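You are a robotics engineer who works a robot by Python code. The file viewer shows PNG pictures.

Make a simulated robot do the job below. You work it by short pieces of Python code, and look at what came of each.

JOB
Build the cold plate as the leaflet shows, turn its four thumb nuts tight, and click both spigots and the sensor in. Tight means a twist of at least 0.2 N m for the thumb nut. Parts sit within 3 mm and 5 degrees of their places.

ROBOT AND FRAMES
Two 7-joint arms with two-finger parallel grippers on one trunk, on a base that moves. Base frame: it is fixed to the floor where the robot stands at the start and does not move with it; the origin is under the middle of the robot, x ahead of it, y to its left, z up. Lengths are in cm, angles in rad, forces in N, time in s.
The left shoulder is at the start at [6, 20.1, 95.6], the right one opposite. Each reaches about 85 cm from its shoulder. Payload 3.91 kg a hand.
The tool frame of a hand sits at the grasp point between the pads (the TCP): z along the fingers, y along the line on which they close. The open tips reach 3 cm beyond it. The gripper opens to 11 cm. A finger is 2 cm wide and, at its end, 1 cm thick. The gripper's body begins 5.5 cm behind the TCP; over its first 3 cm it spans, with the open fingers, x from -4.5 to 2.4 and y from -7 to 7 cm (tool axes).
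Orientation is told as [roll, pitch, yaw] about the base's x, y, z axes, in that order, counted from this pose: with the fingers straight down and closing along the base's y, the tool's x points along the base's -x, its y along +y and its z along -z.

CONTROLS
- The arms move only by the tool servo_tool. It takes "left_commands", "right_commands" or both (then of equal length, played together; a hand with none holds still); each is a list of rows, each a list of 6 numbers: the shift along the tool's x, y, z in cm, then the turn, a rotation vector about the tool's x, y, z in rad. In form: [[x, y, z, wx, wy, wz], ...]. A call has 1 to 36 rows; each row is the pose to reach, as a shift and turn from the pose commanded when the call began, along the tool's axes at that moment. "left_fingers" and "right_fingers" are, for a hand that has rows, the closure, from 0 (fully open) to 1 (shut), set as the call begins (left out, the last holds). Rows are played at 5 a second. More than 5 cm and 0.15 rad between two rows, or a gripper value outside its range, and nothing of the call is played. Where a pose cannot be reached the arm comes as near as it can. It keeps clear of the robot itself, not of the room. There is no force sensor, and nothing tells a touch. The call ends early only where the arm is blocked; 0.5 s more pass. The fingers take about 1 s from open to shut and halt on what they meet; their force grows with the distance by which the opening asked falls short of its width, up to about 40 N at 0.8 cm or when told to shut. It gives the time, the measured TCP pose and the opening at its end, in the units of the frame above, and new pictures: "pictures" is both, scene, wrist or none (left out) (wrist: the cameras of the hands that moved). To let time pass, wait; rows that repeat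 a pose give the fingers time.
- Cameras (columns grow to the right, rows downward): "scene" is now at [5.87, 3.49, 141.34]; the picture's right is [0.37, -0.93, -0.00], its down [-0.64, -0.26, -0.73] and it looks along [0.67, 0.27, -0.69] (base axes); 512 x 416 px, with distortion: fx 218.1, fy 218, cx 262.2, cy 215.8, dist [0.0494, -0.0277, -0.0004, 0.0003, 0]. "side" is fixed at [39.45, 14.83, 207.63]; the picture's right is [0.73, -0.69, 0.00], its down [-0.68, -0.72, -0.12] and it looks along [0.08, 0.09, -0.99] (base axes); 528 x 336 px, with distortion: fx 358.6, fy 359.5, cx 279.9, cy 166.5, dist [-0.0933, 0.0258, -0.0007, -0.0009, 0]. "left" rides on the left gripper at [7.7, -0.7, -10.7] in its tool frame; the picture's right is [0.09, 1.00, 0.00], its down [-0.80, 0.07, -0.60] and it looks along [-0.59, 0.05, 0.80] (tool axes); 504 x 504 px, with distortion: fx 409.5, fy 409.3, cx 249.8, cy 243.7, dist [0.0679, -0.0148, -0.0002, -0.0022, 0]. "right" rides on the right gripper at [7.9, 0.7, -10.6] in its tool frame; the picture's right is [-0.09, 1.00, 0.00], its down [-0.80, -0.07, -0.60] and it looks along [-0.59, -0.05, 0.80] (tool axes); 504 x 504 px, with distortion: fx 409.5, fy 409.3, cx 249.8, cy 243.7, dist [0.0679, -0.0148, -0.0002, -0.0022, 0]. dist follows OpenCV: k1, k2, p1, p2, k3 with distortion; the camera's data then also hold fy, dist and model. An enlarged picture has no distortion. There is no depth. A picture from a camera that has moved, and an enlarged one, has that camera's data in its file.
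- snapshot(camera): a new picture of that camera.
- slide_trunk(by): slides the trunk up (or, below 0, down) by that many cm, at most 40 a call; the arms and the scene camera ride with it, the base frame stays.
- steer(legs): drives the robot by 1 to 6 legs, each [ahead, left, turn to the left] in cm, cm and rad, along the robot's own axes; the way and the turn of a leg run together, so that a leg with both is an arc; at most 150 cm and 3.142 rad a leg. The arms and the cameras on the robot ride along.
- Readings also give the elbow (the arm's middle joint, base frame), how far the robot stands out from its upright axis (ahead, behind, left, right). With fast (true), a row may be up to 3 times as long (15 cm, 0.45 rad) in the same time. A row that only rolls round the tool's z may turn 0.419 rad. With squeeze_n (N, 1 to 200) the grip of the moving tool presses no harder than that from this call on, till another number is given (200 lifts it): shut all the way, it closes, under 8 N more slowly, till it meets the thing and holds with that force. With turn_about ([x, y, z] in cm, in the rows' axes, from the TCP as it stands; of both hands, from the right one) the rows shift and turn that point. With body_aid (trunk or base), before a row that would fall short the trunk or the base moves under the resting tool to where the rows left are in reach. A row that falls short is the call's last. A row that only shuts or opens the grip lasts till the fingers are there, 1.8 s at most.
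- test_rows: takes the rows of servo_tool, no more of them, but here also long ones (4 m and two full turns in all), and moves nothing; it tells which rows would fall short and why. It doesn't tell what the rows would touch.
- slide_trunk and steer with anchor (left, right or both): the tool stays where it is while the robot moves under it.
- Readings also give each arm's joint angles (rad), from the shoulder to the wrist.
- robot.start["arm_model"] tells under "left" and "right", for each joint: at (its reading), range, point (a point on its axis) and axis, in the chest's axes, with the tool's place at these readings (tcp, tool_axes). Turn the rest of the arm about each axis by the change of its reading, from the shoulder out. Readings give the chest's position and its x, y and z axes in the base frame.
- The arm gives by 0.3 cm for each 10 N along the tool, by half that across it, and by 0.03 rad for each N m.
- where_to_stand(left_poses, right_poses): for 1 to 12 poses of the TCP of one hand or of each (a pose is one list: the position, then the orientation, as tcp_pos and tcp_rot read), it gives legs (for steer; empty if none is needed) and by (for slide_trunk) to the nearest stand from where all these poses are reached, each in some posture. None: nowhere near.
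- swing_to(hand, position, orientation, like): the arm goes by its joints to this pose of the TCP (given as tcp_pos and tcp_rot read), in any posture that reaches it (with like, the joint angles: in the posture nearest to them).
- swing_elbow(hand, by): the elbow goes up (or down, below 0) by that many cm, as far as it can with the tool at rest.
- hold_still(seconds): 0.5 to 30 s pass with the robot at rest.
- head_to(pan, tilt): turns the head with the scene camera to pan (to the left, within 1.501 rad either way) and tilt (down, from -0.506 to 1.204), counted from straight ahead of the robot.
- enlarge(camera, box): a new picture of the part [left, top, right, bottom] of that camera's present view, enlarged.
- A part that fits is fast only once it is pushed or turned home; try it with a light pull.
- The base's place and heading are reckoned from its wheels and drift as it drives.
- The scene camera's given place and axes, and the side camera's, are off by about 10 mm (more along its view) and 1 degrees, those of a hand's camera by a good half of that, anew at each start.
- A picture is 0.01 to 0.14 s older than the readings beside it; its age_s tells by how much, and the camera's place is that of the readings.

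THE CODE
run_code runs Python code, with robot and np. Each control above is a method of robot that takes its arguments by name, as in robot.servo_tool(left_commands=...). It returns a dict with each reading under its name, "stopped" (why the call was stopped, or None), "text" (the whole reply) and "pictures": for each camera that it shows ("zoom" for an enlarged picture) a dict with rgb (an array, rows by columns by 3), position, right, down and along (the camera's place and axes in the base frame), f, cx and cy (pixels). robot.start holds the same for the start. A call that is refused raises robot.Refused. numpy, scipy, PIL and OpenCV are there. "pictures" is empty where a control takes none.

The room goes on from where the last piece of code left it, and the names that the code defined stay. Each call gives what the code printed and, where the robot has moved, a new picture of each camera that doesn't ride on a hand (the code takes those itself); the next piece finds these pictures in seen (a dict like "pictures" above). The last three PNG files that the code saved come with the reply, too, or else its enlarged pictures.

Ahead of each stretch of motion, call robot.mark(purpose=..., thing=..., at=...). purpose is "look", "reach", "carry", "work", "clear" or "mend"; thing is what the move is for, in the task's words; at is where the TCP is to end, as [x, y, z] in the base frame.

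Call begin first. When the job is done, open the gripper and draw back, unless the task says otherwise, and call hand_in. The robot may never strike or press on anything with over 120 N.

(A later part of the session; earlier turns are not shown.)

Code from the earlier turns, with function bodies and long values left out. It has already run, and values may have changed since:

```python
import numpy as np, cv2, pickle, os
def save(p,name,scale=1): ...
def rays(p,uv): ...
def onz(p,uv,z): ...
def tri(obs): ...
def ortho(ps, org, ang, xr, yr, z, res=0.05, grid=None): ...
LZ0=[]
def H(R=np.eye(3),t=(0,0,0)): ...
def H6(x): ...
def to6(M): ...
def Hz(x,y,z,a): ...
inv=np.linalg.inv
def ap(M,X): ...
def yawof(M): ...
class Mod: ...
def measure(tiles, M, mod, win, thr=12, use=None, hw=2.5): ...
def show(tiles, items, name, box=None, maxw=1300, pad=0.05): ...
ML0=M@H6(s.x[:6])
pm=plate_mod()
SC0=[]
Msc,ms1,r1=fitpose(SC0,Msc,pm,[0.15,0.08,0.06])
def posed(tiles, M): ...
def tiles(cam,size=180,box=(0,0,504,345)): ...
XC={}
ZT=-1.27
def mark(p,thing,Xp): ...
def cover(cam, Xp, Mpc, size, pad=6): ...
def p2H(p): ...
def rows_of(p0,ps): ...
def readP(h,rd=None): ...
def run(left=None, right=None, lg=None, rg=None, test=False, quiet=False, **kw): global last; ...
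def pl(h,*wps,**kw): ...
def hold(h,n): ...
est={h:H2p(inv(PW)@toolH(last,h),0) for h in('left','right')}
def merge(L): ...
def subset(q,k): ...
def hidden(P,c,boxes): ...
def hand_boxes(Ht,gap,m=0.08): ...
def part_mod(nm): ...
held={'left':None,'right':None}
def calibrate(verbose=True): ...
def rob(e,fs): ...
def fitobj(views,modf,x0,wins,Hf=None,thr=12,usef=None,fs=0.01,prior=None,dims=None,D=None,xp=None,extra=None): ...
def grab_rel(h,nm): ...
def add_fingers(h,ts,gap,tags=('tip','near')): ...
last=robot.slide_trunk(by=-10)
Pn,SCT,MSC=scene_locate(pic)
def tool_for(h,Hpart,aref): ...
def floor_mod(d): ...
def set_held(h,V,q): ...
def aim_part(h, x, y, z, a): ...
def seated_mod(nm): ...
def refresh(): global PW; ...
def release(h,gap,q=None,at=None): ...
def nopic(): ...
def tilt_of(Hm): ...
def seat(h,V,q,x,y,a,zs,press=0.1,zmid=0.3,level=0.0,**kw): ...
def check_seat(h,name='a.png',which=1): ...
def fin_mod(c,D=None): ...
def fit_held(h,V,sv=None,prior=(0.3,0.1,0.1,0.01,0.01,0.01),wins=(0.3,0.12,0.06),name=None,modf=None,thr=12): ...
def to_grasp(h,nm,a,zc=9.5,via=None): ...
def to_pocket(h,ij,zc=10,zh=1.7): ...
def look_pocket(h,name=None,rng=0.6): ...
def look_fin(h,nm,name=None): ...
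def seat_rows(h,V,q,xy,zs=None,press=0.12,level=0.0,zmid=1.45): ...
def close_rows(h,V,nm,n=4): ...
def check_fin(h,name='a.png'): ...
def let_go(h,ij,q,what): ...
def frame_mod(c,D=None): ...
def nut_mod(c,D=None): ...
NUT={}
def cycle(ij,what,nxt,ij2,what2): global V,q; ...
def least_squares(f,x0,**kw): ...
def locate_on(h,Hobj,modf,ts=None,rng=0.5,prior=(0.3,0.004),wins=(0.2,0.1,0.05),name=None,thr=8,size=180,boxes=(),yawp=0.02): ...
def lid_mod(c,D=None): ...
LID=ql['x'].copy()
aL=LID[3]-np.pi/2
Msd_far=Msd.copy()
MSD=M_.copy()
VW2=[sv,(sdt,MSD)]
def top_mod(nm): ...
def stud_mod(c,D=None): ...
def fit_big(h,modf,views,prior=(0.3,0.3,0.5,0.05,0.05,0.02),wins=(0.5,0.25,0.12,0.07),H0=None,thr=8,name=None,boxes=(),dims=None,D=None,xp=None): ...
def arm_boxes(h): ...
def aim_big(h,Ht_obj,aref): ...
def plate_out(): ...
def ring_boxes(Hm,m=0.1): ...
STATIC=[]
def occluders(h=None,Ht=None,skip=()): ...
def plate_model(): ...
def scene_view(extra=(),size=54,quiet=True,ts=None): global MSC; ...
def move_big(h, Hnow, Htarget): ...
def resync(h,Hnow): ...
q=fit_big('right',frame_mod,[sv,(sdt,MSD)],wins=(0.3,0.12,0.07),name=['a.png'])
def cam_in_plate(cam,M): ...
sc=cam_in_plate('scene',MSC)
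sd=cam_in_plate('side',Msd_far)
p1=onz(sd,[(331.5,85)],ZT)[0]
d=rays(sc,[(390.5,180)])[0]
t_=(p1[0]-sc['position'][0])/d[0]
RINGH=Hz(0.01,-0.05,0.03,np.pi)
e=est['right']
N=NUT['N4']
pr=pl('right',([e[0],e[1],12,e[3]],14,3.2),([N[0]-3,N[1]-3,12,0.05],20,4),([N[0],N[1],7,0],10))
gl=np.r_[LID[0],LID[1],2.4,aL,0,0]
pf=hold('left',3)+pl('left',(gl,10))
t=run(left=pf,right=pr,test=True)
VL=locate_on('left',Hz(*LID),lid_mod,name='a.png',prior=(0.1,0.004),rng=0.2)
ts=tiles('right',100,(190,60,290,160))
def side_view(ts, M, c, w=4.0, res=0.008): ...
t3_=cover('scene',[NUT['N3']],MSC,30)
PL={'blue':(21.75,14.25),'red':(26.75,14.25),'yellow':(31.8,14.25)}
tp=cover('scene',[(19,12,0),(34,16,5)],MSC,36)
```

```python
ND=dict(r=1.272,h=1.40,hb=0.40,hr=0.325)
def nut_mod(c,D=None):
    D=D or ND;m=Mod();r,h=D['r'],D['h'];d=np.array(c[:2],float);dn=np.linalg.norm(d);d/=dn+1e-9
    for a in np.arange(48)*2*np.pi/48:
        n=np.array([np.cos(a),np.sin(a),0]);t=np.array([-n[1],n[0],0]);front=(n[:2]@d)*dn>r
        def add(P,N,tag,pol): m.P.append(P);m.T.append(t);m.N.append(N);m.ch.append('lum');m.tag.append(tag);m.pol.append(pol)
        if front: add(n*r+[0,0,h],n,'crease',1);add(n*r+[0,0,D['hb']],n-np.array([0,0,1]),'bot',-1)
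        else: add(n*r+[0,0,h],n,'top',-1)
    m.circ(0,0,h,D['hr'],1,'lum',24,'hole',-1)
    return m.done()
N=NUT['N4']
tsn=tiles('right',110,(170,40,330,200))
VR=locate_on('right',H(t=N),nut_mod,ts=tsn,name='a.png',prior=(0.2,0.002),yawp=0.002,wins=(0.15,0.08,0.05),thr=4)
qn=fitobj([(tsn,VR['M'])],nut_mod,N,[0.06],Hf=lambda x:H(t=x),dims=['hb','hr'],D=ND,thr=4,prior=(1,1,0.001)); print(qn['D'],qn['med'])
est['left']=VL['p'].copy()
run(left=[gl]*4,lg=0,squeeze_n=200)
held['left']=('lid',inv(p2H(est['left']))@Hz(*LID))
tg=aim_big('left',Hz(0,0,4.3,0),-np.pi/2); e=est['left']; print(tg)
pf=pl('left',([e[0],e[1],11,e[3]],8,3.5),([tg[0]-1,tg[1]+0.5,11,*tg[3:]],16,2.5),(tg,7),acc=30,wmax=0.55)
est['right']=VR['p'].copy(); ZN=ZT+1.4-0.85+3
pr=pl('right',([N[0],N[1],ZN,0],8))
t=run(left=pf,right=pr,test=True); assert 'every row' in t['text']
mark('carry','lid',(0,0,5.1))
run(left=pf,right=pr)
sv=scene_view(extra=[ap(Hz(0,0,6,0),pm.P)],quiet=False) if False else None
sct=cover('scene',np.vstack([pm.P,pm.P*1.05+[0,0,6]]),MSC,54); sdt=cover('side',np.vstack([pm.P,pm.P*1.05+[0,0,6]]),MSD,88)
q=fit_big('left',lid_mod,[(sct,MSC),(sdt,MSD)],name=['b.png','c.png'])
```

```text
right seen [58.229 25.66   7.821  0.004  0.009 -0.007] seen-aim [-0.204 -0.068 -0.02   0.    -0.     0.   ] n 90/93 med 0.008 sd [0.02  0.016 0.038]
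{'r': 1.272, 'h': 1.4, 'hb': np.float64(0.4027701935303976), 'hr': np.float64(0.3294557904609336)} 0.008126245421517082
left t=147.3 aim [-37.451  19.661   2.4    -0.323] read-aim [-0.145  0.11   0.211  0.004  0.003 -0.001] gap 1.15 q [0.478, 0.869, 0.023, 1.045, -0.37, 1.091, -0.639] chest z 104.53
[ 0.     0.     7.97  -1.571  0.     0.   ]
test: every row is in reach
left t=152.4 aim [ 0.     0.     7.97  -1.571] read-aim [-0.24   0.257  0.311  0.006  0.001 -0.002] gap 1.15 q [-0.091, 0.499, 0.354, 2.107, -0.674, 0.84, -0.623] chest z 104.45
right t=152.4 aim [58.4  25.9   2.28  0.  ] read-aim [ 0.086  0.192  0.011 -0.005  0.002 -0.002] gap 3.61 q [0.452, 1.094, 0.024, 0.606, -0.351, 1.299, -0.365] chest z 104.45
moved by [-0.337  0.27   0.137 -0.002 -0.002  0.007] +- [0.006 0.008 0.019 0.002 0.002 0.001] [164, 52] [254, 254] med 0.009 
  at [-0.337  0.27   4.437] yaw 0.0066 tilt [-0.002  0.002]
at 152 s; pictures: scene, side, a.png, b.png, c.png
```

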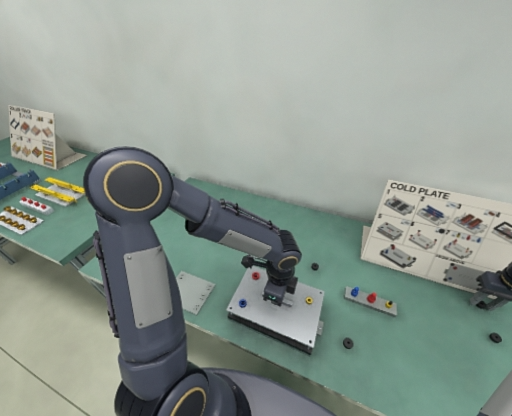

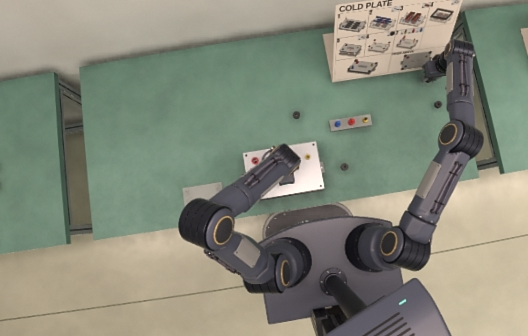

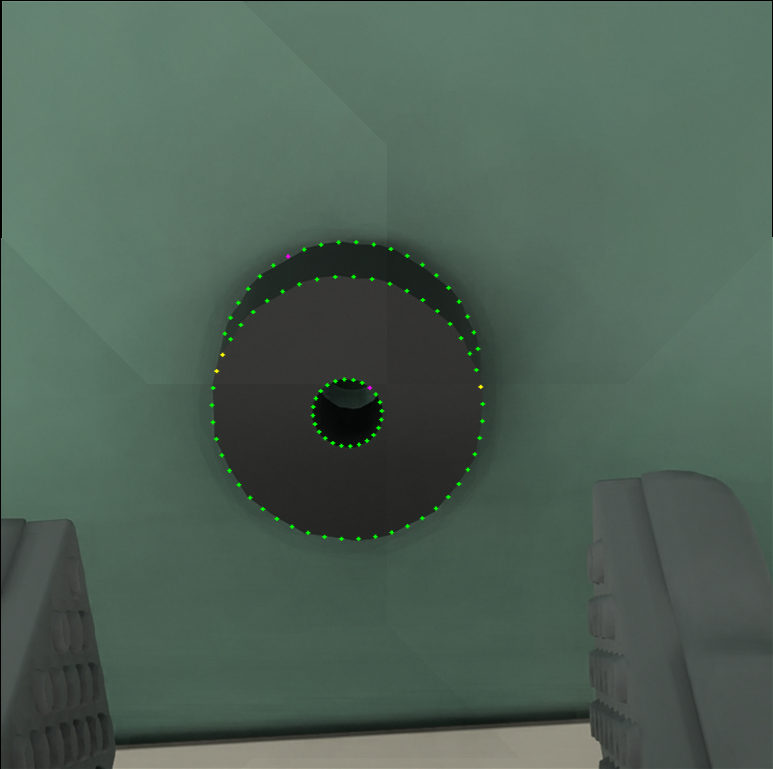

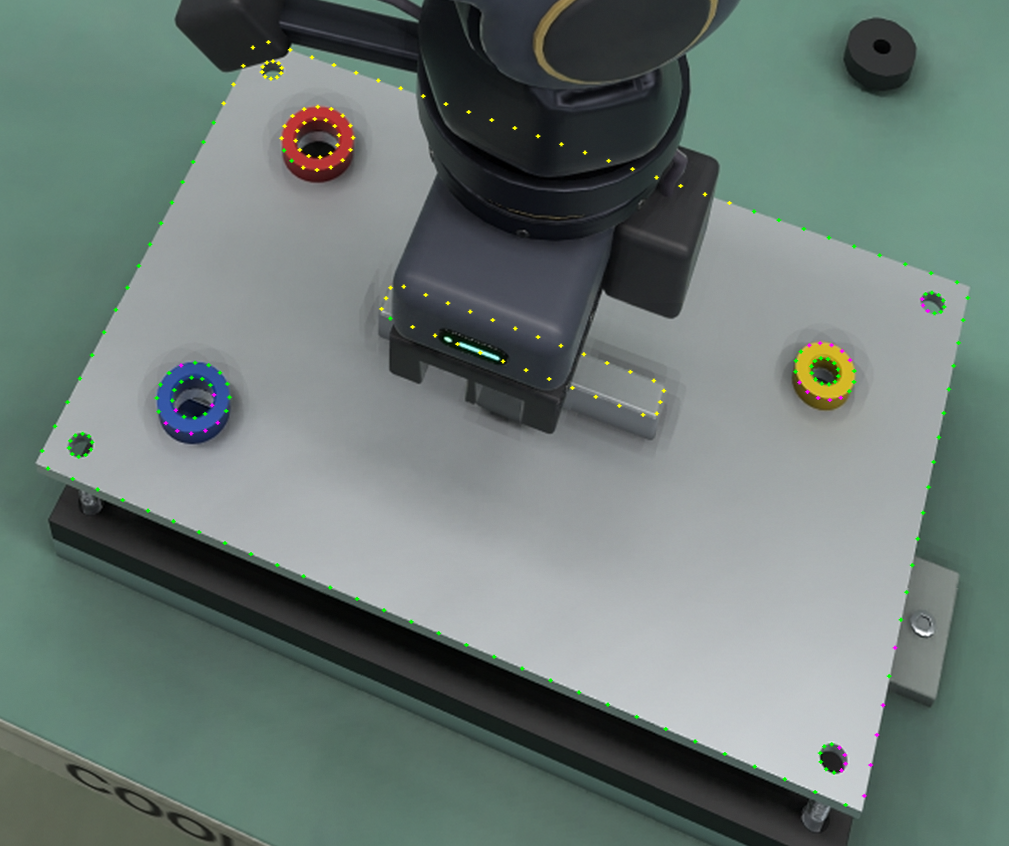

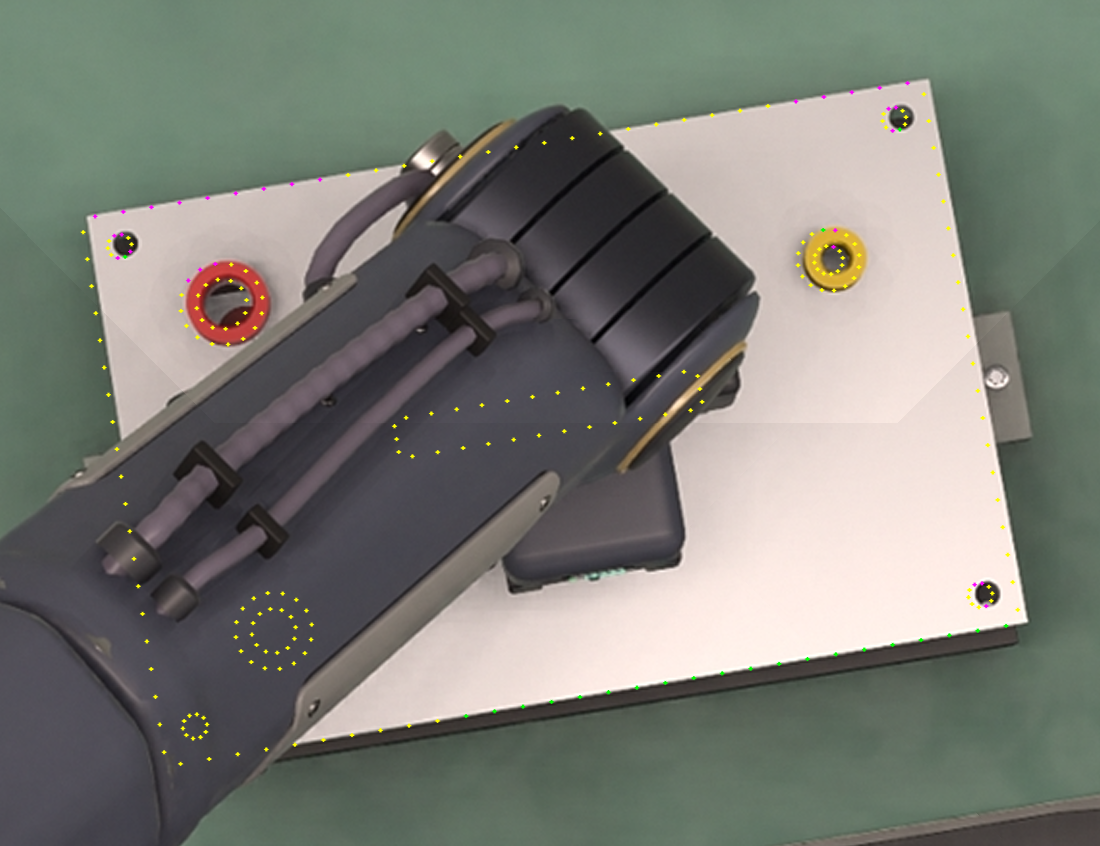

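```python
def patch(ts,M,c,half=1.6,res=0.03):
    return ortho(posed(ts,M),c[:2],0,(-half,half),(-half,half),c[2],res).astype(np.float32).mean(-1)
def shift_of(a,b,res=0.03,mx=14):
    r=cv2.matchTemplate(b,a[mx:-mx,mx:-mx],cv2.TM_CCOEFF_NORMED); j,i=np.unravel_index(r.argmax(),r.shape)
    if not(0<i<r.shape[1]-1 and 0<j<r.shape[0]-1): return np.zeros(2),0
    di=0.5*(r[j,i-1]-r[j,i+1])/(r[j,i-1]-2*r[j,i]+r[j,i+1]); dj=0.5*(r[j-1,i]-r[j+1,i])/(r[j-1,i]-2*r[j,i]+r[j+1,i])
    return np.array([(i+di-mx)*res,-(j+dj-mx)*res]),r.max()
REFS={'tabR':((13.6,0,-0.6),1.0),'tabL':((-13.6,0,-0.6),1.0),'tabR2':((14.2,-2,-0.6),1.2),'tabL2':((-14.2,-2,-0.6),1.2)}
REFP={k:patch(VW2[0][0],VW2[0][1],c,hf) for k,(c,hf) in REFS.items()}; MREF=VW2[0][1].copy()
def register(ts,quiet=False):
    global MSC
    S=[]
    for k,(c,hf) in REFS.items():
        s,sc=shift_of(REFP[k],patch(ts,MREF,c,hf))
        if sc>0.9: S.append(s)
        if not quiet: print(k,s,round(float(sc),3))
    assert S; MSC=MREF@H(t=np.r_[np.median(S,0),0]); return ts,MSC.copy()
sct+=cover('scene',[(15,-3,-1),(15,3,-1)],MSC,54)
sv=register(sct)
q=fit_big('left',lid_mod,[sv,(sdt,MSD)],H0=q['H'],wins=(0.25,0.12,0.07),name=[None,'a.png'])
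for vw in ([sv],[(sdt,MSD)]): q_=fit_big('left',lid_mod,vw,H0=q['H'],wins=(0.12,0.07),prior=(0.3,0.3,0.02,0.002,0.002,0.02))
```

```text
tabR [-0.054 -0.072] 0.85
tabL [ 0.229 -0.083] 0.387
tabR2 [-0.071 -0.057] 0.971
tabL2 [-0.108 -0.306] 0.183
moved by [ 0.198  0.005  0.036 -0.002 -0.001 -0.001] +- [0.005 0.007 0.018 0.002 0.002 0.001] [163, 105] [254, 254] med 0.012 
  at [-0.139  0.277  4.474] yaw 0.0059 tilt [-0.003  0.003]
moved by [-0.004 -0.001 -0.007 -0.001  0.     0.   ] +- [0.005 0.008 0.015 0.001 0.002 0.001] [163] [254] med 0.008 
  at [-0.144  0.276  4.466] yaw 0.0063 tilt [-0.003  0.004]
moved by [ 0.01   0.009  0.023  0.001 -0.    -0.   ] +- [0.006 0.006 0.019 0.002 0.002 0.001] [105] [254] med 0.014 
  at [-0.13   0.286  4.497] yaw 0.0058 tilt [-0.003  0.002]
at 152 s; pictures: a.png
```

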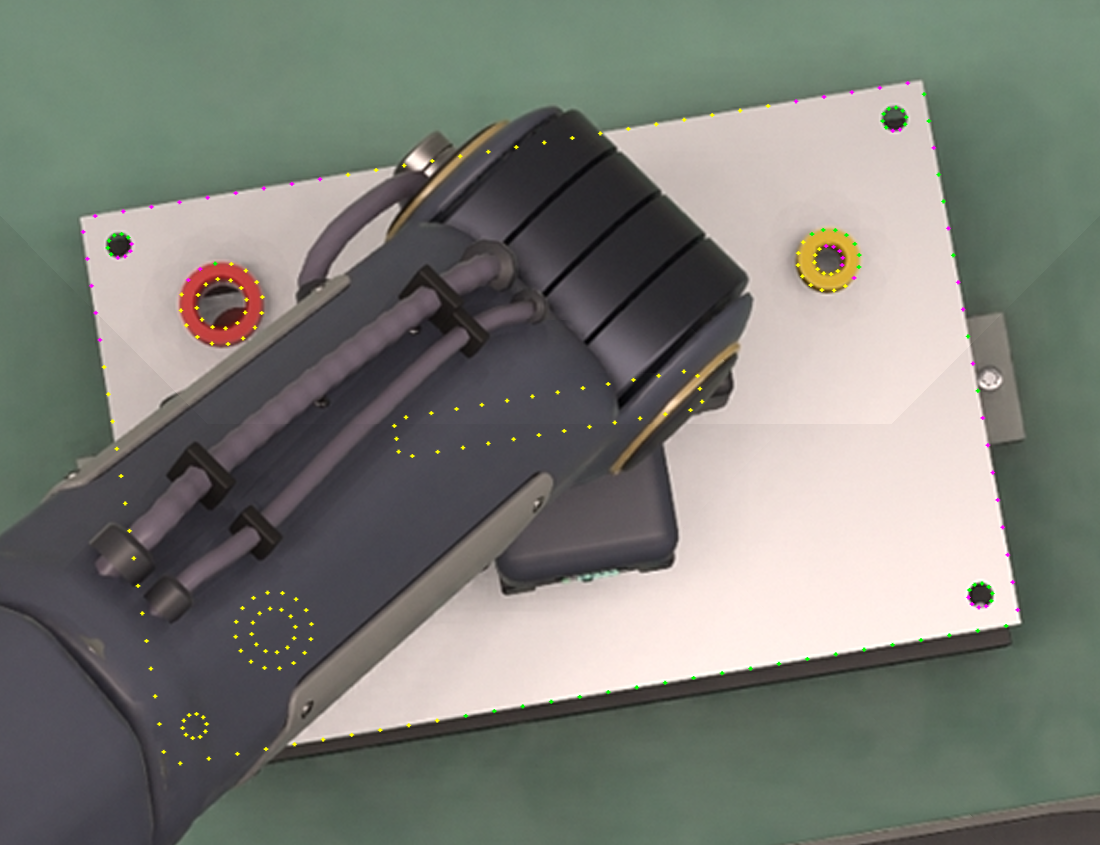

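```python
def nut_tiles(h,size=110,dy=0): return tiles(h,size,{'right':(160,95+dy,330,255),'left':(190,140+dy,350,300)}[h])
VR=locate_on('right',H(t=N),nut_mod,ts=nut_tiles('right'),prior=(0.2,0.002),yawp=0.002,wins=(0.15,0.08,0.05),thr=4,rng=0.4)
est['right']=VR['p'].copy()
resync('left',q['H'])
tg=aim_big('left',Hz(0,0,3.68,0),-np.pi/2)
run(left=pl('left',(tg,2.5),acc=10),right=[np.r_[N[:2],ZN,0,0,0]]*4,rg=0,squeeze_n=200)
def look_lid(name=None,wins=(0.25,0.12,0.07)):
    sct=cover('scene',np.vstack([pm.P,pm.P*1.05+[0,0,6],[(15.5,-3,-1),(15.5,3,-1)]]),MSC,54); sdt=cover('side',np.vstack([pm.P,pm.P*1.05+[0,0,6]]),MSD,88)
    sv=register(sct,True)
    return fit_big('left',lid_mod,[sv,(sdt,MSD)],wins=wins,name=name),sv,sdt
q,sv,sdt=look_lid()
save(ortho(posed(sdt,MSD),(0,0),0,(-14,14),(-9,9),3.43,0.025),'a.png')
VR=locate_on('right',H(t=N),nut_mod,ts=nut_tiles('right'),prior=(0.2,0.002),yawp=0.002,wins=(0.15,0.08,0.05),thr=4,rng=0.2,name='b.png')
```

```text
right seen [58.456 25.897  2.234  0.     0.     0.   ] seen-aim [ 0.056 -0.003 -0.046  0.     0.     0.   ] n 79/93 med 0.008 sd [0.015 0.006 0.029]
left t=153.6 aim [ 0.     0.     7.35  -1.571] read-aim [ 0.1    0.03   0.111 -0.003 -0.004  0.002] gap 1.15 q [-0.103, 0.515, 0.342, 2.121, -0.702, 0.815, -0.599] chest z 104.45
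right t=153.6 aim [58.4  25.9   2.28  0.  ] read-aim [ 0.153  0.129  0.121 -0.005  0.002 -0.   ] gap 2.46 q [0.45, 1.094, 0.024, 0.604, -0.351, 1.302, -0.363] chest z 104.45
moved by [ 0.035  0.111  0.071  0.003  0.    -0.003] +- [0.005 0.007 0.019 0.002 0.003 0.001] [161, 108] [254, 254] med 0.012 
  at [0.035 0.111 3.751] yaw -0.0032 tilt [ 0.    -0.003]
right seen [58.377 25.94   2.323 -0.    -0.     0.   ] seen-aim [-0.023  0.04   0.043 -0.    -0.     0.   ] n 66/76 med 0.009 sd [0.015 0.006 0.029]
at 154 s; pictures: scene, side, a.png, b.png
```

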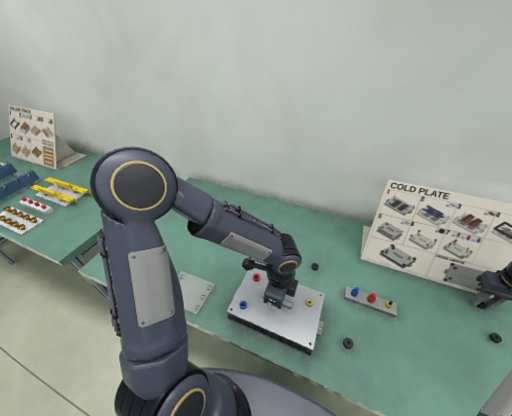

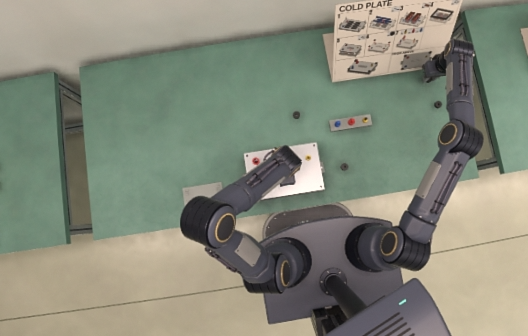

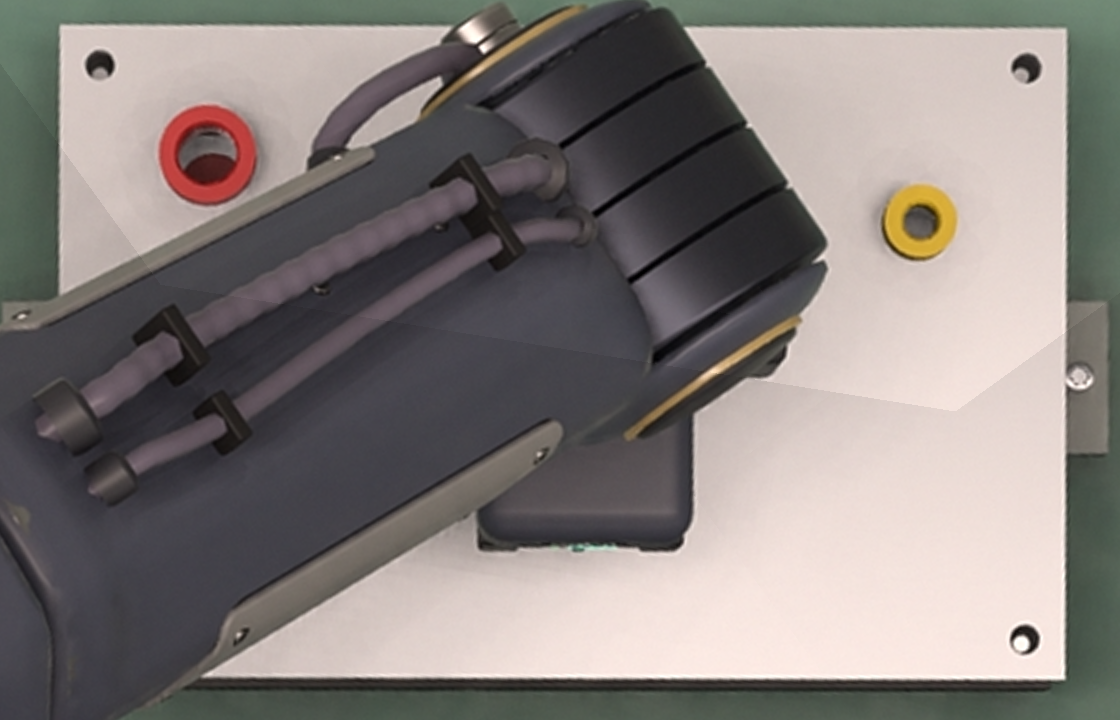

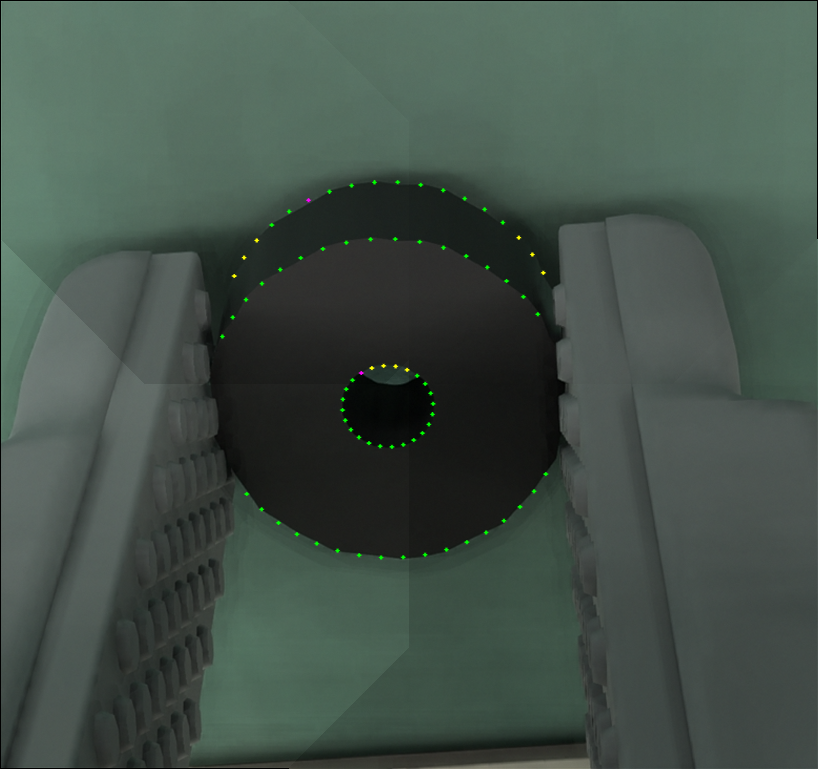

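```python
held['right']=('N4',inv(VR['T'])@H(t=N)); est['right']=VR['p'].copy(); print(to6(held['right'][1]))
resync('left',q['H'])
tg=aim_big('left',Hz(0,0,3.58,-0.001),-np.pi/2); t2=tg.copy(); t2[2]-=0.75
run(left=pl('left',(tg,1.5,0.05),(t2,2),acc=8))
q,sv,sdt=look_lid(wins=(0.4,0.2,0.12,0.07))
assert q['H'][2,3]<3.05 and np.abs(q['H'][:2,2]).max()<0.02
resync('left',q['H'])
tg=aim_big('left',Hz(q['H'][0,3]*0.5,q['H'][1,3]*0.5,1.30,yawof(q['H'])*0.5),-np.pi/2)
run(left=pl('left',(tg,3),acc=10))
q,sv,sdt=look_lid(name=['a.png'])
```

```text
[ 0.04  -0.023  3.593 -2.221  2.221 -0.   ]
left t=154.6 aim [ 0.     0.     6.5   -1.572] read-aim [ 0.017 -0.149  0.151  0.003 -0.003 -0.   ] gap 1.15 q [-0.106, 0.532, 0.326, 2.135, -0.726, 0.784, -0.578] chest z 104.45
moved by [-0.041 -0.073  0.016  0.006  0.001  0.   ] +- [0.006 0.007 0.021 0.003 0.003 0.001] [162, 109] [254, 254] med 0.013 
  at [-0.041 -0.073  2.846] yaw -0.0006 tilt [ 0.001 -0.006]
left t=155.7 aim [-0.02  -0.036  4.97  -1.571] read-aim [-0.084  0.01   0.351 -0.001  0.002  0.002] gap 1.15 q [-0.11, 0.569, 0.305, 2.135, -0.754, 0.752, -0.56] chest z 104.47
moved by [ 0.003 -0.     0.267 -0.002 -0.004 -0.001] +- [0.006 0.008 0.02  0.002 0.003 0.001] [153, 99] [254, 254] med 0.014 
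  at [-0.018 -0.037  1.567] yaw -0.0015 tilt [-0.004  0.002]
at 156 s; pictures: scene, side, a.png
```

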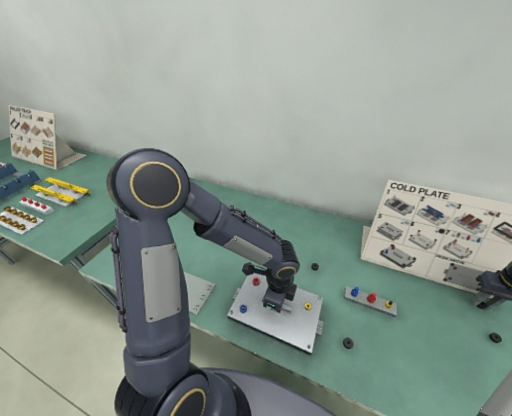

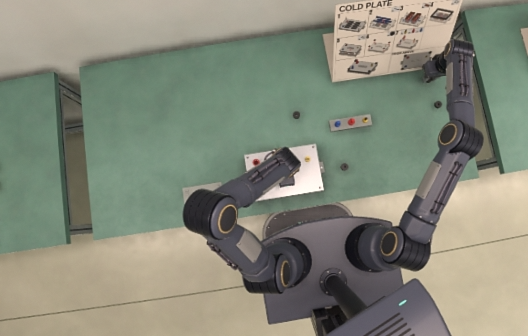

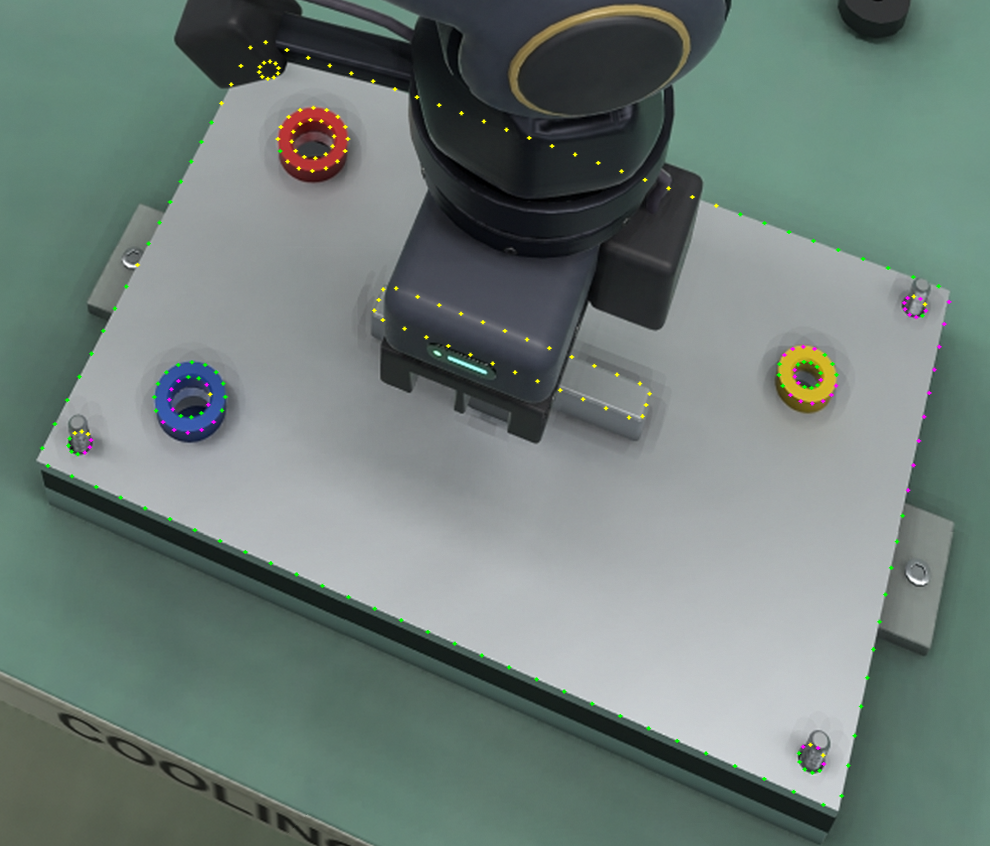

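```python
LIDH=Hz(-0.018,-0.037,1.55,-0.0015)
e=est['left'].copy(); e[2]+=0.25
mark('clear','lid',(0,0,12))
held['left']=None; run(left=[e]*4,lg=3.8,quiet=True)
STATIC.append((LIDH,(-12.5,-8.1,0),(12.5,8.1,0.4)))
for h in est: est[h][4:]=readP(h)[4:]
N=NUT['N2']; ZNL=ZT+1.4-0.55+3
e=est['left']
pf=pl('left',([e[0],e[1],11,e[3]],14,3),([N[0],N[1],10,-0.3],18,3),([N[0],N[1],6,-0.3],10))
STUD=dict(NR=(11.5,-7.1),FR=(11.5,7.1),NL=(-11.5,-7.1),FL=(-11.5,7.1))
e=est['right']; aR=3.7
pr=pl('right',([e[0],e[1]-0.5,9,e[3]],12,3),([45,8,13,1.2],20,6),([13,-6.5,13,aR-0.1],20,3),([*STUD['NR'],3.43+3.6+3.2,aR],8),wmax=0.72)
print(len(pf),len(pr))
print(robot.test_rows(right_commands=rows_of(est['right'],pr[:30]),left_commands=rows_of(est['left'],(pf+[pf[-1]]*30)[:30]))['text'])
print(robot.test_rows(right_commands=rows_of(est['right'],pr[1::2]+[pr[-1]]))['text'])
print(np.array(rows_of(est['right'],pr))[-12:])
```

```text
14 30
every row is in reach
every row is in reach
[[ 24.666  28.198 -10.733  -0.001  -0.002  -2.313]
 [ 25.534  30.114 -10.737  -0.001  -0.003  -2.457]
 [ 26.402  32.031 -10.741  -0.001  -0.003  -2.601]
 [ 27.271  33.947 -10.745  -0.001  -0.003  -2.744]
 [ 28.139  35.863 -10.749  -0.     -0.003  -2.888]
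 [ 29.008  37.779 -10.752  -0.     -0.003  -3.032]
 [ 29.876  39.696 -10.756  -0.      0.003   3.108]
 [ 30.744  41.612 -10.76   -0.      0.003   2.964]
 [ 31.613  43.529 -10.759  -0.001   0.003   2.82 ]
 [ 32.464  45.459  -9.979  -0.001   0.003   2.679]
 [ 32.923  46.566  -8.542  -0.001   0.003   2.603]
 [ 33.04   46.861  -8.001  -0.001   0.003   2.583]]
at 157 s; pictures: scene, side
```

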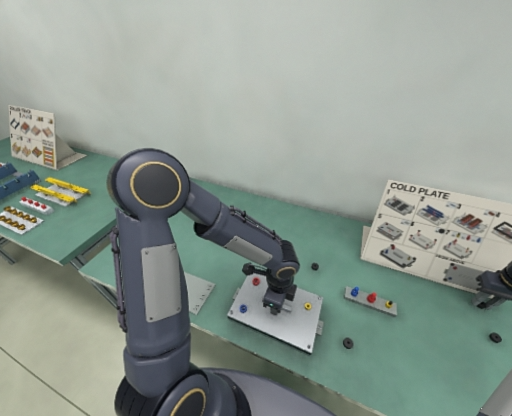

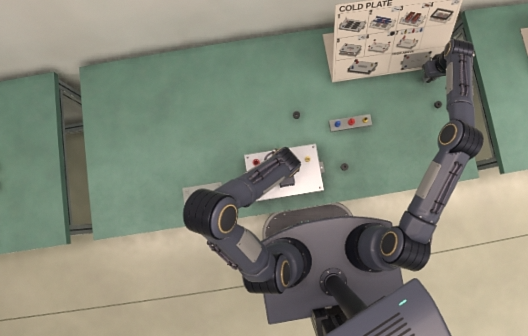

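```python
def rows_of(p0,ps):
    I=inv(p2H(p0)); out=[]; prev=np.zeros(3)
    for p in ps:
        x=to6(I@p2H(p)); w=x[3:]; n=np.linalg.norm(w)
        if n>1e-6:
            c=[w*(1+2*np.pi*k/n) for k in(-1,0,1)]; w=min(c,key=lambda v:np.linalg.norm(v-prev))
        prev=w; out.append([round(float(v),4) for v in np.r_[x[:3],w]])
    return out
print(robot.test_rows(right_commands=rows_of(est['right'],pr))['text'])
mark('carry','first thumb nut',(*STUD['NR'],6.6))
run(left=pf,right=pr,_long=True)
VL=locate_on('left',H(t=N),nut_mod,ts=nut_tiles('left',110,-70),prior=(0.25,0.002),yawp=0.002,wins=(0.15,0.08,0.05),thr=4,rng=0.6)
ts=tiles('right',180,(0,0,504,300))
def lid_placed_mod(c,D=None):
    m=lid_mod(c,D); return subset(m,np.array([not t.startswith(('hole','han')) for t in m.tag]))
def studtop_mod(c=None,D=None):
    m=Mod()
    for s in STUD.values(): m.circ(*s,3.43,0.2,1,'lum',16,'stud')
    return m.done()
show(ts,[(inv(p2H(readP('right'))@XC['right']),merge([(LIDH,lid_placed_mod(0),''),(np.eye(4),studtop_mod(),'')]),None)],'a.png',maxw=1200)
```

```text
every row is in reach
left t=162.9 aim [ 7.819 19.808  6.    -0.3  ] read-aim [-0.062  0.064 -0.139 -0.001  0.008  0.003] gap 3.76 q [-0.321, 0.997, 0.077, 1.248, -0.438, 1.075, 0.307] chest z 104.49
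right t=162.9 aim [11.5  -7.1  10.23  3.7 ] read-aim [-0.169  0.11   0.021 -0.003  0.002  0.005] gap 2.46 q [-0.094, 0.623, 0.803, 2.161, -0.817, 1.005, -2.222] chest z 104.49
left seen [ 7.844 19.876  5.811 -0.3    0.     0.   ] seen-aim [ 0.024  0.068 -0.189 -0.     0.     0.   ] n 86/94 med 0.006 sd [0.018 0.012 0.03 ]
at 163 s; pictures: scene, side, a.png
```

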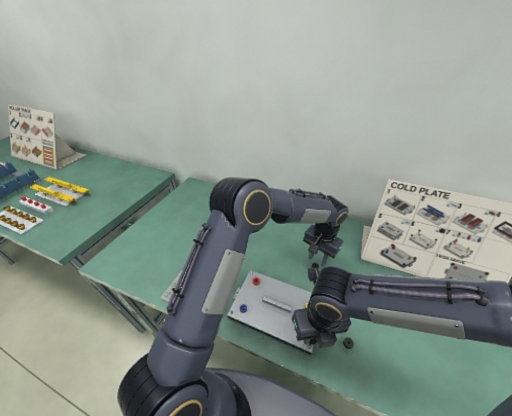

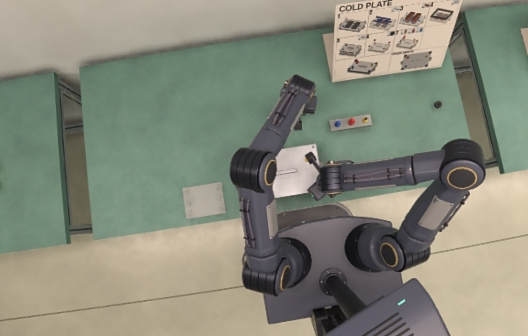

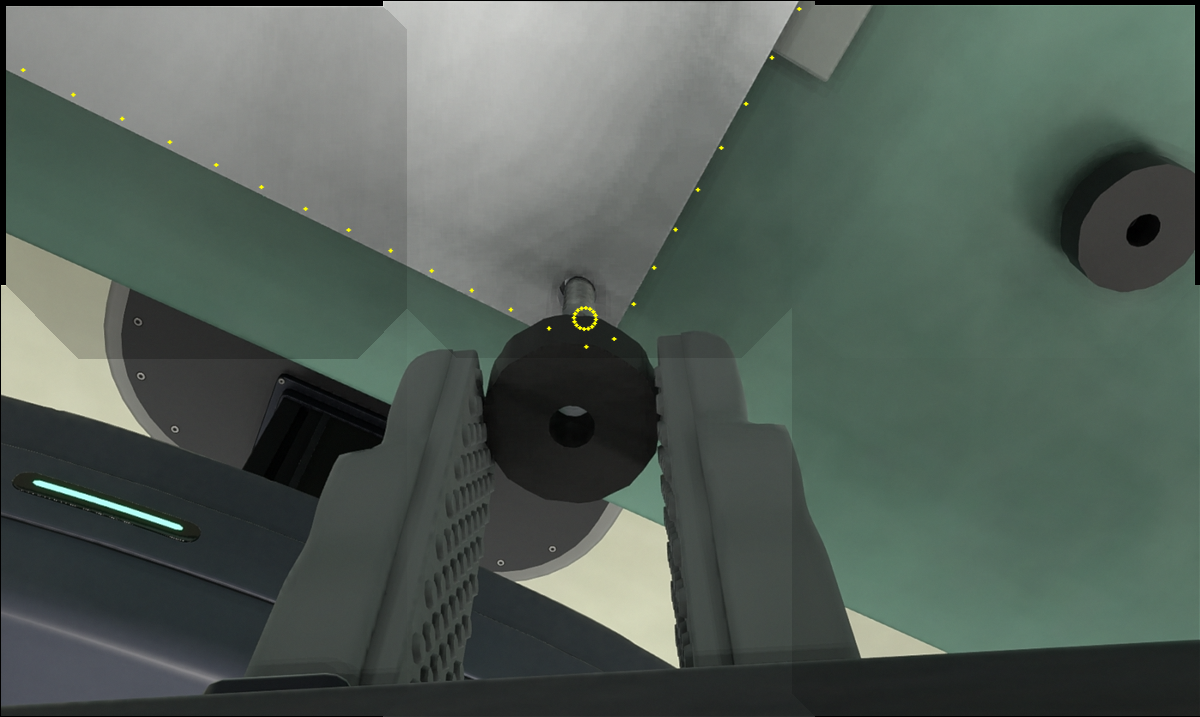

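```python
def studs_mod(c,skip=()):
    m=Mod()
    for k,s in STUD.items():
        if k in skip: continue
        d=np.array(c[:2])-s;d=d/np.linalg.norm(d);n=np.array([-d[1],d[0],0]);s3=np.r_[s,0]
        m.circ(*s,3.43,0.2,1,'lum',12,'stud',1)
        for g in(-1,1): m.seg(s3+g*n*0.3+[0,0,2.1],s3+g*n*0.3+[0,0,3.2],g*n,'lum',6,'studside',0)
    return m.done()
DONE={}   # nuts on studs: name -> height of the nut's foot
def late_mod(c,D=None):
    m=lid_placed_mod(ap(inv(LIDH),c)); m.pol=np.where(np.char.startswith(m.tag,'out'),0,m.pol)
    L=[(LIDH,m,'lid.'),(np.eye(4),Mod().seg((-30,-12.967,ZT),(40,-12.967,ZT),(0,-1,0),'grn',70,'edge',0).done(),'')]
    if len(DONE)<4: L.append((np.eye(4),studs_mod(c,DONE),''))
    for k in LOOSE:
        n=nut_mod(c-NUT[k]); L.append((H(t=NUT[k]),subset(n,np.arange(len(n.P))%3==0),k))
    m=merge(L); return subset(m,~hidden(m.P,c,[(LIDH,(-12.45,-8.05,-3),(12.45,8.05,0.38))]+[(H(t=(*STUD[k],z)),(-1.35,-1.35,0),(1.35,1.35,1.45)) for k,z in DONE.items()]))
LOOSE=['N1']
def held_box(h):
    if not held[h]: return []
    return [(p2H(est[h])@held[h][1],(-1.45,-1.45,0.2),(1.45,1.45,1.5))]
def locate_late(h,name=None,ts=None,rng=0.4,prior=(0.2,0.003),boxes=()):
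    return locate_on(h,np.eye(4),late_mod,ts=ts,rng=rng,prior=prior,wins=(0.15,0.08,0.05),name=name,thr=6,boxes=held_box(h)+list(boxes))
def nut_in_hand(h,ts=None,name=None):
    ts=ts or nut_tiles(h); G=held[h][1]; M=inv(XC[h]); B=hand_boxes(np.eye(4),last[h+'_finger_gap'],0.1)
    q=fitobj([(ts,M)],nut_mod,np.zeros(5),[0.12,0.06],Hf=lambda x:G@H6(np.r_[x,0]),usef=lambda Mm,m,i:~hidden(ap(XC[h]@Mm,m.P),XC[h][:3,3],B),prior=(0.15,0.15,0.1,0.02,0.02),thr=4)
    print('nut in tool',q['H'][:3,3],'axis',q['H'][:3,2],'moved',q['x'],q['n'],'med %.3f'%q['med'])
    if name: show(ts,q['items'],name,'auto',700)
    return q
est['right'][4:]=readP('right')[4:]
VR=locate_late('right','a.png',ts); qn=nut_in_hand('right')
print('nut at',(VR['T']@qn['H'])[:3,3])
```

```text
right seen [11.381 -6.846 10.34   3.696 -0.001  0.005] seen-aim [-0.119  0.254  0.11  -0.004 -0.003 -0.   ] n 53/69 med 0.006 sd [0.029 0.023 0.041]
nut in tool [ 0.042 -0.022  3.608] axis [-0.006  0.001 -1.   ] moved [-0.001 -0.002 -0.015 -0.006 -0.001] [55] med 0.008
nut at [11.334 -6.806  6.732]
at 163 s; pictures: a.png
```

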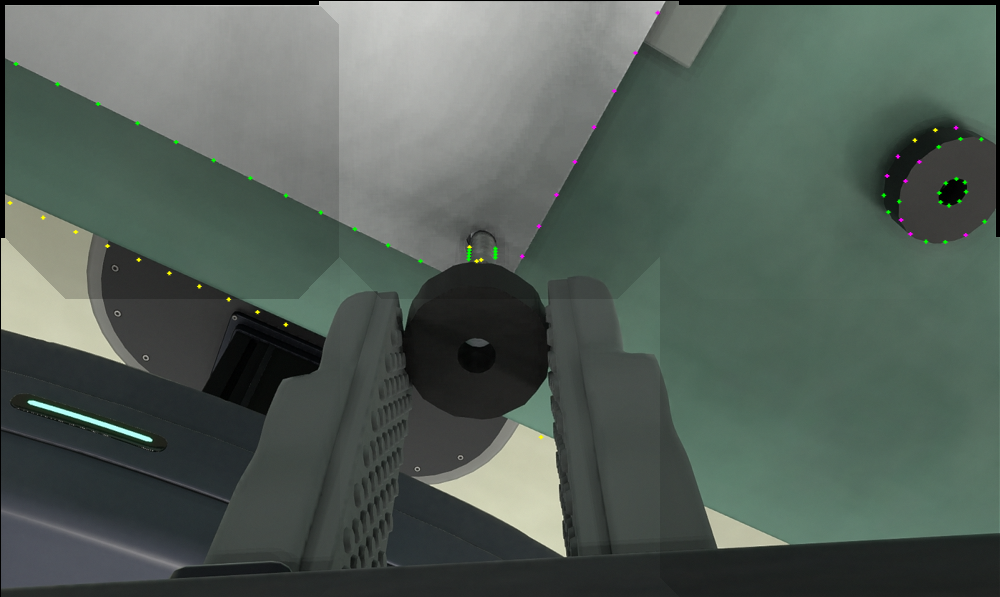

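```python
sdt=cover('side',np.vstack([pm.P,pm.P*1.05+[0,0,3],[(0,-14,0),(20,-14,0)]]),MSD,88)
ql=fit_big('left',lid_mod,[(sdt,MSD)],H0=LIDH,wins=(0.15,0.07),prior=(0.2,0.2,0.001,0.0005,0.0005,0.02))
def backproj(M,ms,z):
    Hc=inv(M); d=np.c_[ms[1],np.ones(len(ms[0]))]@Hc[:3,:3].T; return Hc[:3,3]+d*((z-Hc[2,3])/d[:,2])[:,None]
m0=Mod().seg((-30,-12.9,ZT),(30,-12.9,ZT),(0,-1,0),'grn',60).done()
X=backproj(MSD,measure(sdt,MSD,m0,0.4,8),ZT); print('edge side',X[::4,:2].T)
m0=Mod().seg((-30,-12.9,ZT),(30,-12.9,ZT),(0,-1,0),'r',60,'',-1).done()
X=backproj(VR['M'],measure(ts,VR['M'],m0,0.5,8),ZT); print('edge hand',X[:,:2].T)
tz=tiles('right',84,(200,80,284,164))
m=merge([(LIDH,lid_mod(0),''),(np.eye(4),studs_mod(inv(VR['M'])[:3,3]),'')])
show(tz,[(VR['M'],m,None)],'a.png',maxw=1100)
```

```text
moved by [ 0.03  -0.001  0.     0.    -0.     0.003] +- [0.007 0.007 0.001 0.    0.    0.001] [65] [254] med 0.013 
  at [ 0.012 -0.038  1.55 ] yaw 0.0012 tilt [-0. -0.]
edge side [[ -3.844  -0.427   2.99    6.406   9.823  13.24   16.657  20.074]
 [-12.949 -12.953 -12.948 -12.944 -12.944 -12.952 -12.953 -12.951]]
edge hand [[  0.449   1.3     2.152   7.242   8.104  11.544  12.412  14.143  14.952  15.794  16.648  23.479  24.334  25.188]
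 [-12.789 -12.792 -12.795 -13.294 -13.292 -13.166 -13.301 -13.374 -12.927 -12.835 -12.837 -12.86  -12.863 -12.865]]
at 163 s; pictures: a.png
```

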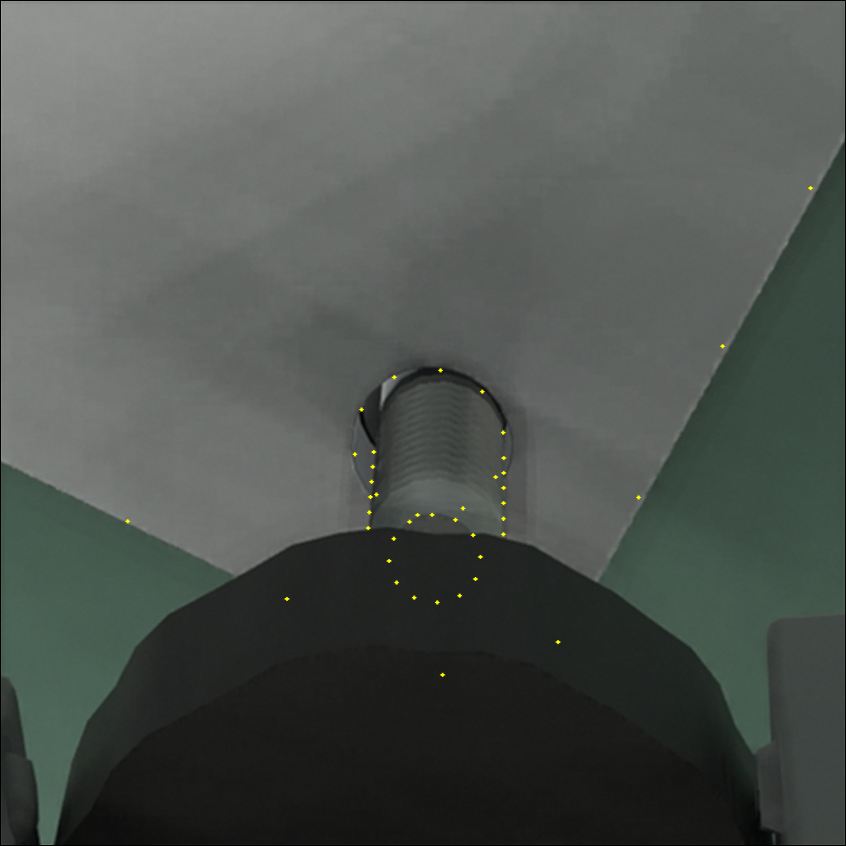

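```python
LIDH=Hz(0.012,-0.038,1.55,0.0012); STATIC[-1]=(LIDH,(-12.5,-8.1,0),(12.5,8.1,0.4))
_late=late_mod
def late_mod(c,D=None):
    m=_late(c); return subset(m,m.tag!='edge')
VR=locate_late('right',None,ts)
held['right']=('N4',qn['H']); est['right']=VR['p'].copy()
def aim_nut(h,xy,z,a=None):
    p=est[h].copy(); p[4:]=0
    if a is not None: p[3]=a
    p[:3]+=np.r_[xy,z]-(p2H(p)@held[h][1])[:3,3]; return p
t1=aim_nut('right',STUD['NR'],4.0); t2=aim_nut('right',STUD['NR'],2.85)
est['left']=VL['p'].copy()
run(right=pl('right',(t1,5,0.3),(t2,2.0),acc=14),left=pl('left',([N[0],N[1],ZNL,-0.3],6)))
VR=locate_late('right','a.png',rng=0.5,prior=(0.4,0.003)); qn=nut_in_hand('right')
print('nut at',(VR['T']@qn['H'])[:3,3])
```

```text
right seen [11.403 -6.844 10.334  3.696 -0.     0.006] seen-aim [-0.097  0.256  0.104 -0.004 -0.002  0.001] n 54/57 med 0.007 sd [0.029 0.021 0.039]
left t=164.8 aim [ 7.819 19.808  2.58  -0.3  ] read-aim [-0.004 -0.091  0.141 -0.001  0.008  0.003] gap 3.76 q [-0.311, 1.044, 0.063, 1.265, -0.449, 1.007, 0.316] chest z 104.49
right t=164.8 aim [11.541 -7.124  6.458  3.696] read-aim [-0.104 -0.036 -0.067 -0.002  0.004 -0.004] gap 2.46 q [-0.122, 0.712, 0.714, 2.201, -0.934, 0.913, -2.138] chest z 104.49
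right seen [11.59  -7.083  6.38   3.697 -0.    -0.   ] seen-aim [ 0.05   0.041 -0.077  0.001 -0.    -0.   ] n 19/22 med 0.002 sd [0.027 0.016 0.046]
nut in tool [ 0.053 -0.011  3.606] axis [-0.015 -0.012 -1.   ] moved [-0.011 -0.011  0.002 -0.009  0.013] [54] med 0.008
nut at [11.554 -7.044  2.775]
at 165 s; pictures: scene, side, a.png
```

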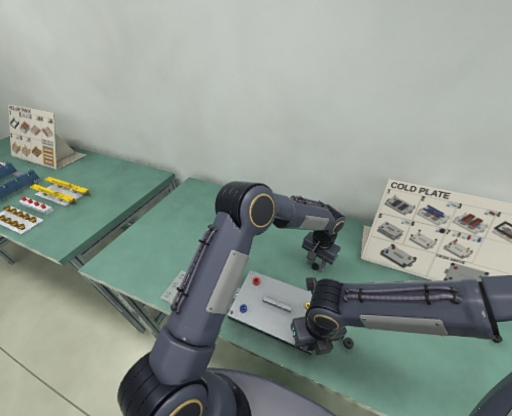

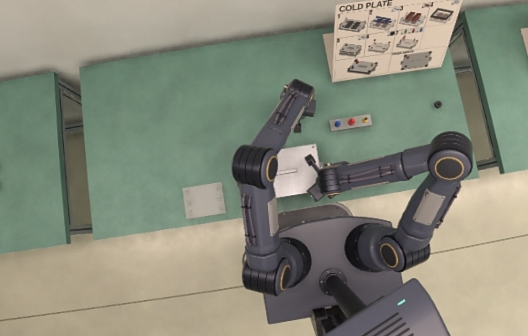

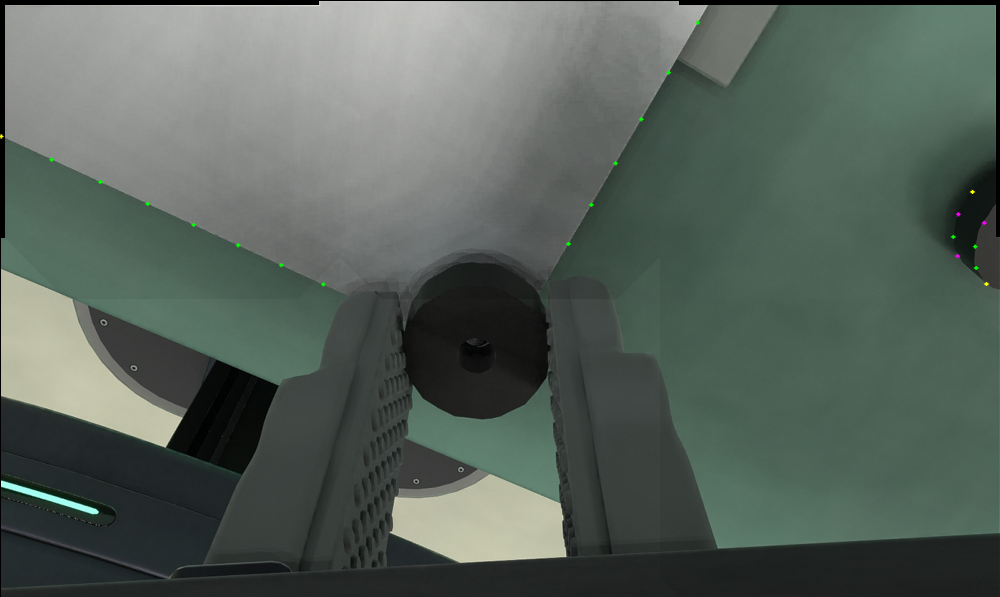

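```python
held['right']=('N4',H(held['right'][1][:3,:3],qn['H'][:3,3])); est['right']=VR['p'].copy()
t2=aim_nut('right',STUD['NR'],2.35)
mark('work','first thumb nut',t2)
run(right=pl('right',(t2,1.5),acc=10))
VR=locate_late('right',None,rng=0.4,prior=(0.4,0.003)); qn=nut_in_hand('right')
print('nut at',(VR['T']@qn['H'])[:3,3])
def nut_zoom(h,name,size=84):
    c={'right':(241,176),'left':(266,217)}[h]; p=robot.enlarge(camera=h,box=[c[0]-size//2,c[1]-size//2,c[0]+size//2,c[1]+size//2])['pictures']['zoom']
    if name: save((255*(p['rgb']/255.)**0.5).astype(np.uint8),name,1.5)
    return p
nz=nut_zoom('right','a.png')
```

```text
right t=165.6 aim [11.537 -7.139  5.956  3.697] read-aim [-0.137  0.015  0.156 -0.003  0.003 -0.002] gap 2.46 q [-0.129, 0.719, 0.707, 2.201, -0.942, 0.909, -2.129] chest z 104.51
right seen [11.536 -7.049  6.209  3.696 -0.    -0.001] seen-aim [-0.001  0.09   0.253 -0.001 -0.    -0.001] n 19/21 med 0.002 sd [0.027 0.016 0.046]
nut in tool [ 0.073 -0.012  3.613] axis [-0.024 -0.005 -1.   ] moved [ 0.001 -0.02  -0.008 -0.018  0.005] [50] med 0.008
nut at [11.49  -6.995  2.595]
at 166 s; pictures: scene, side, a.png
```

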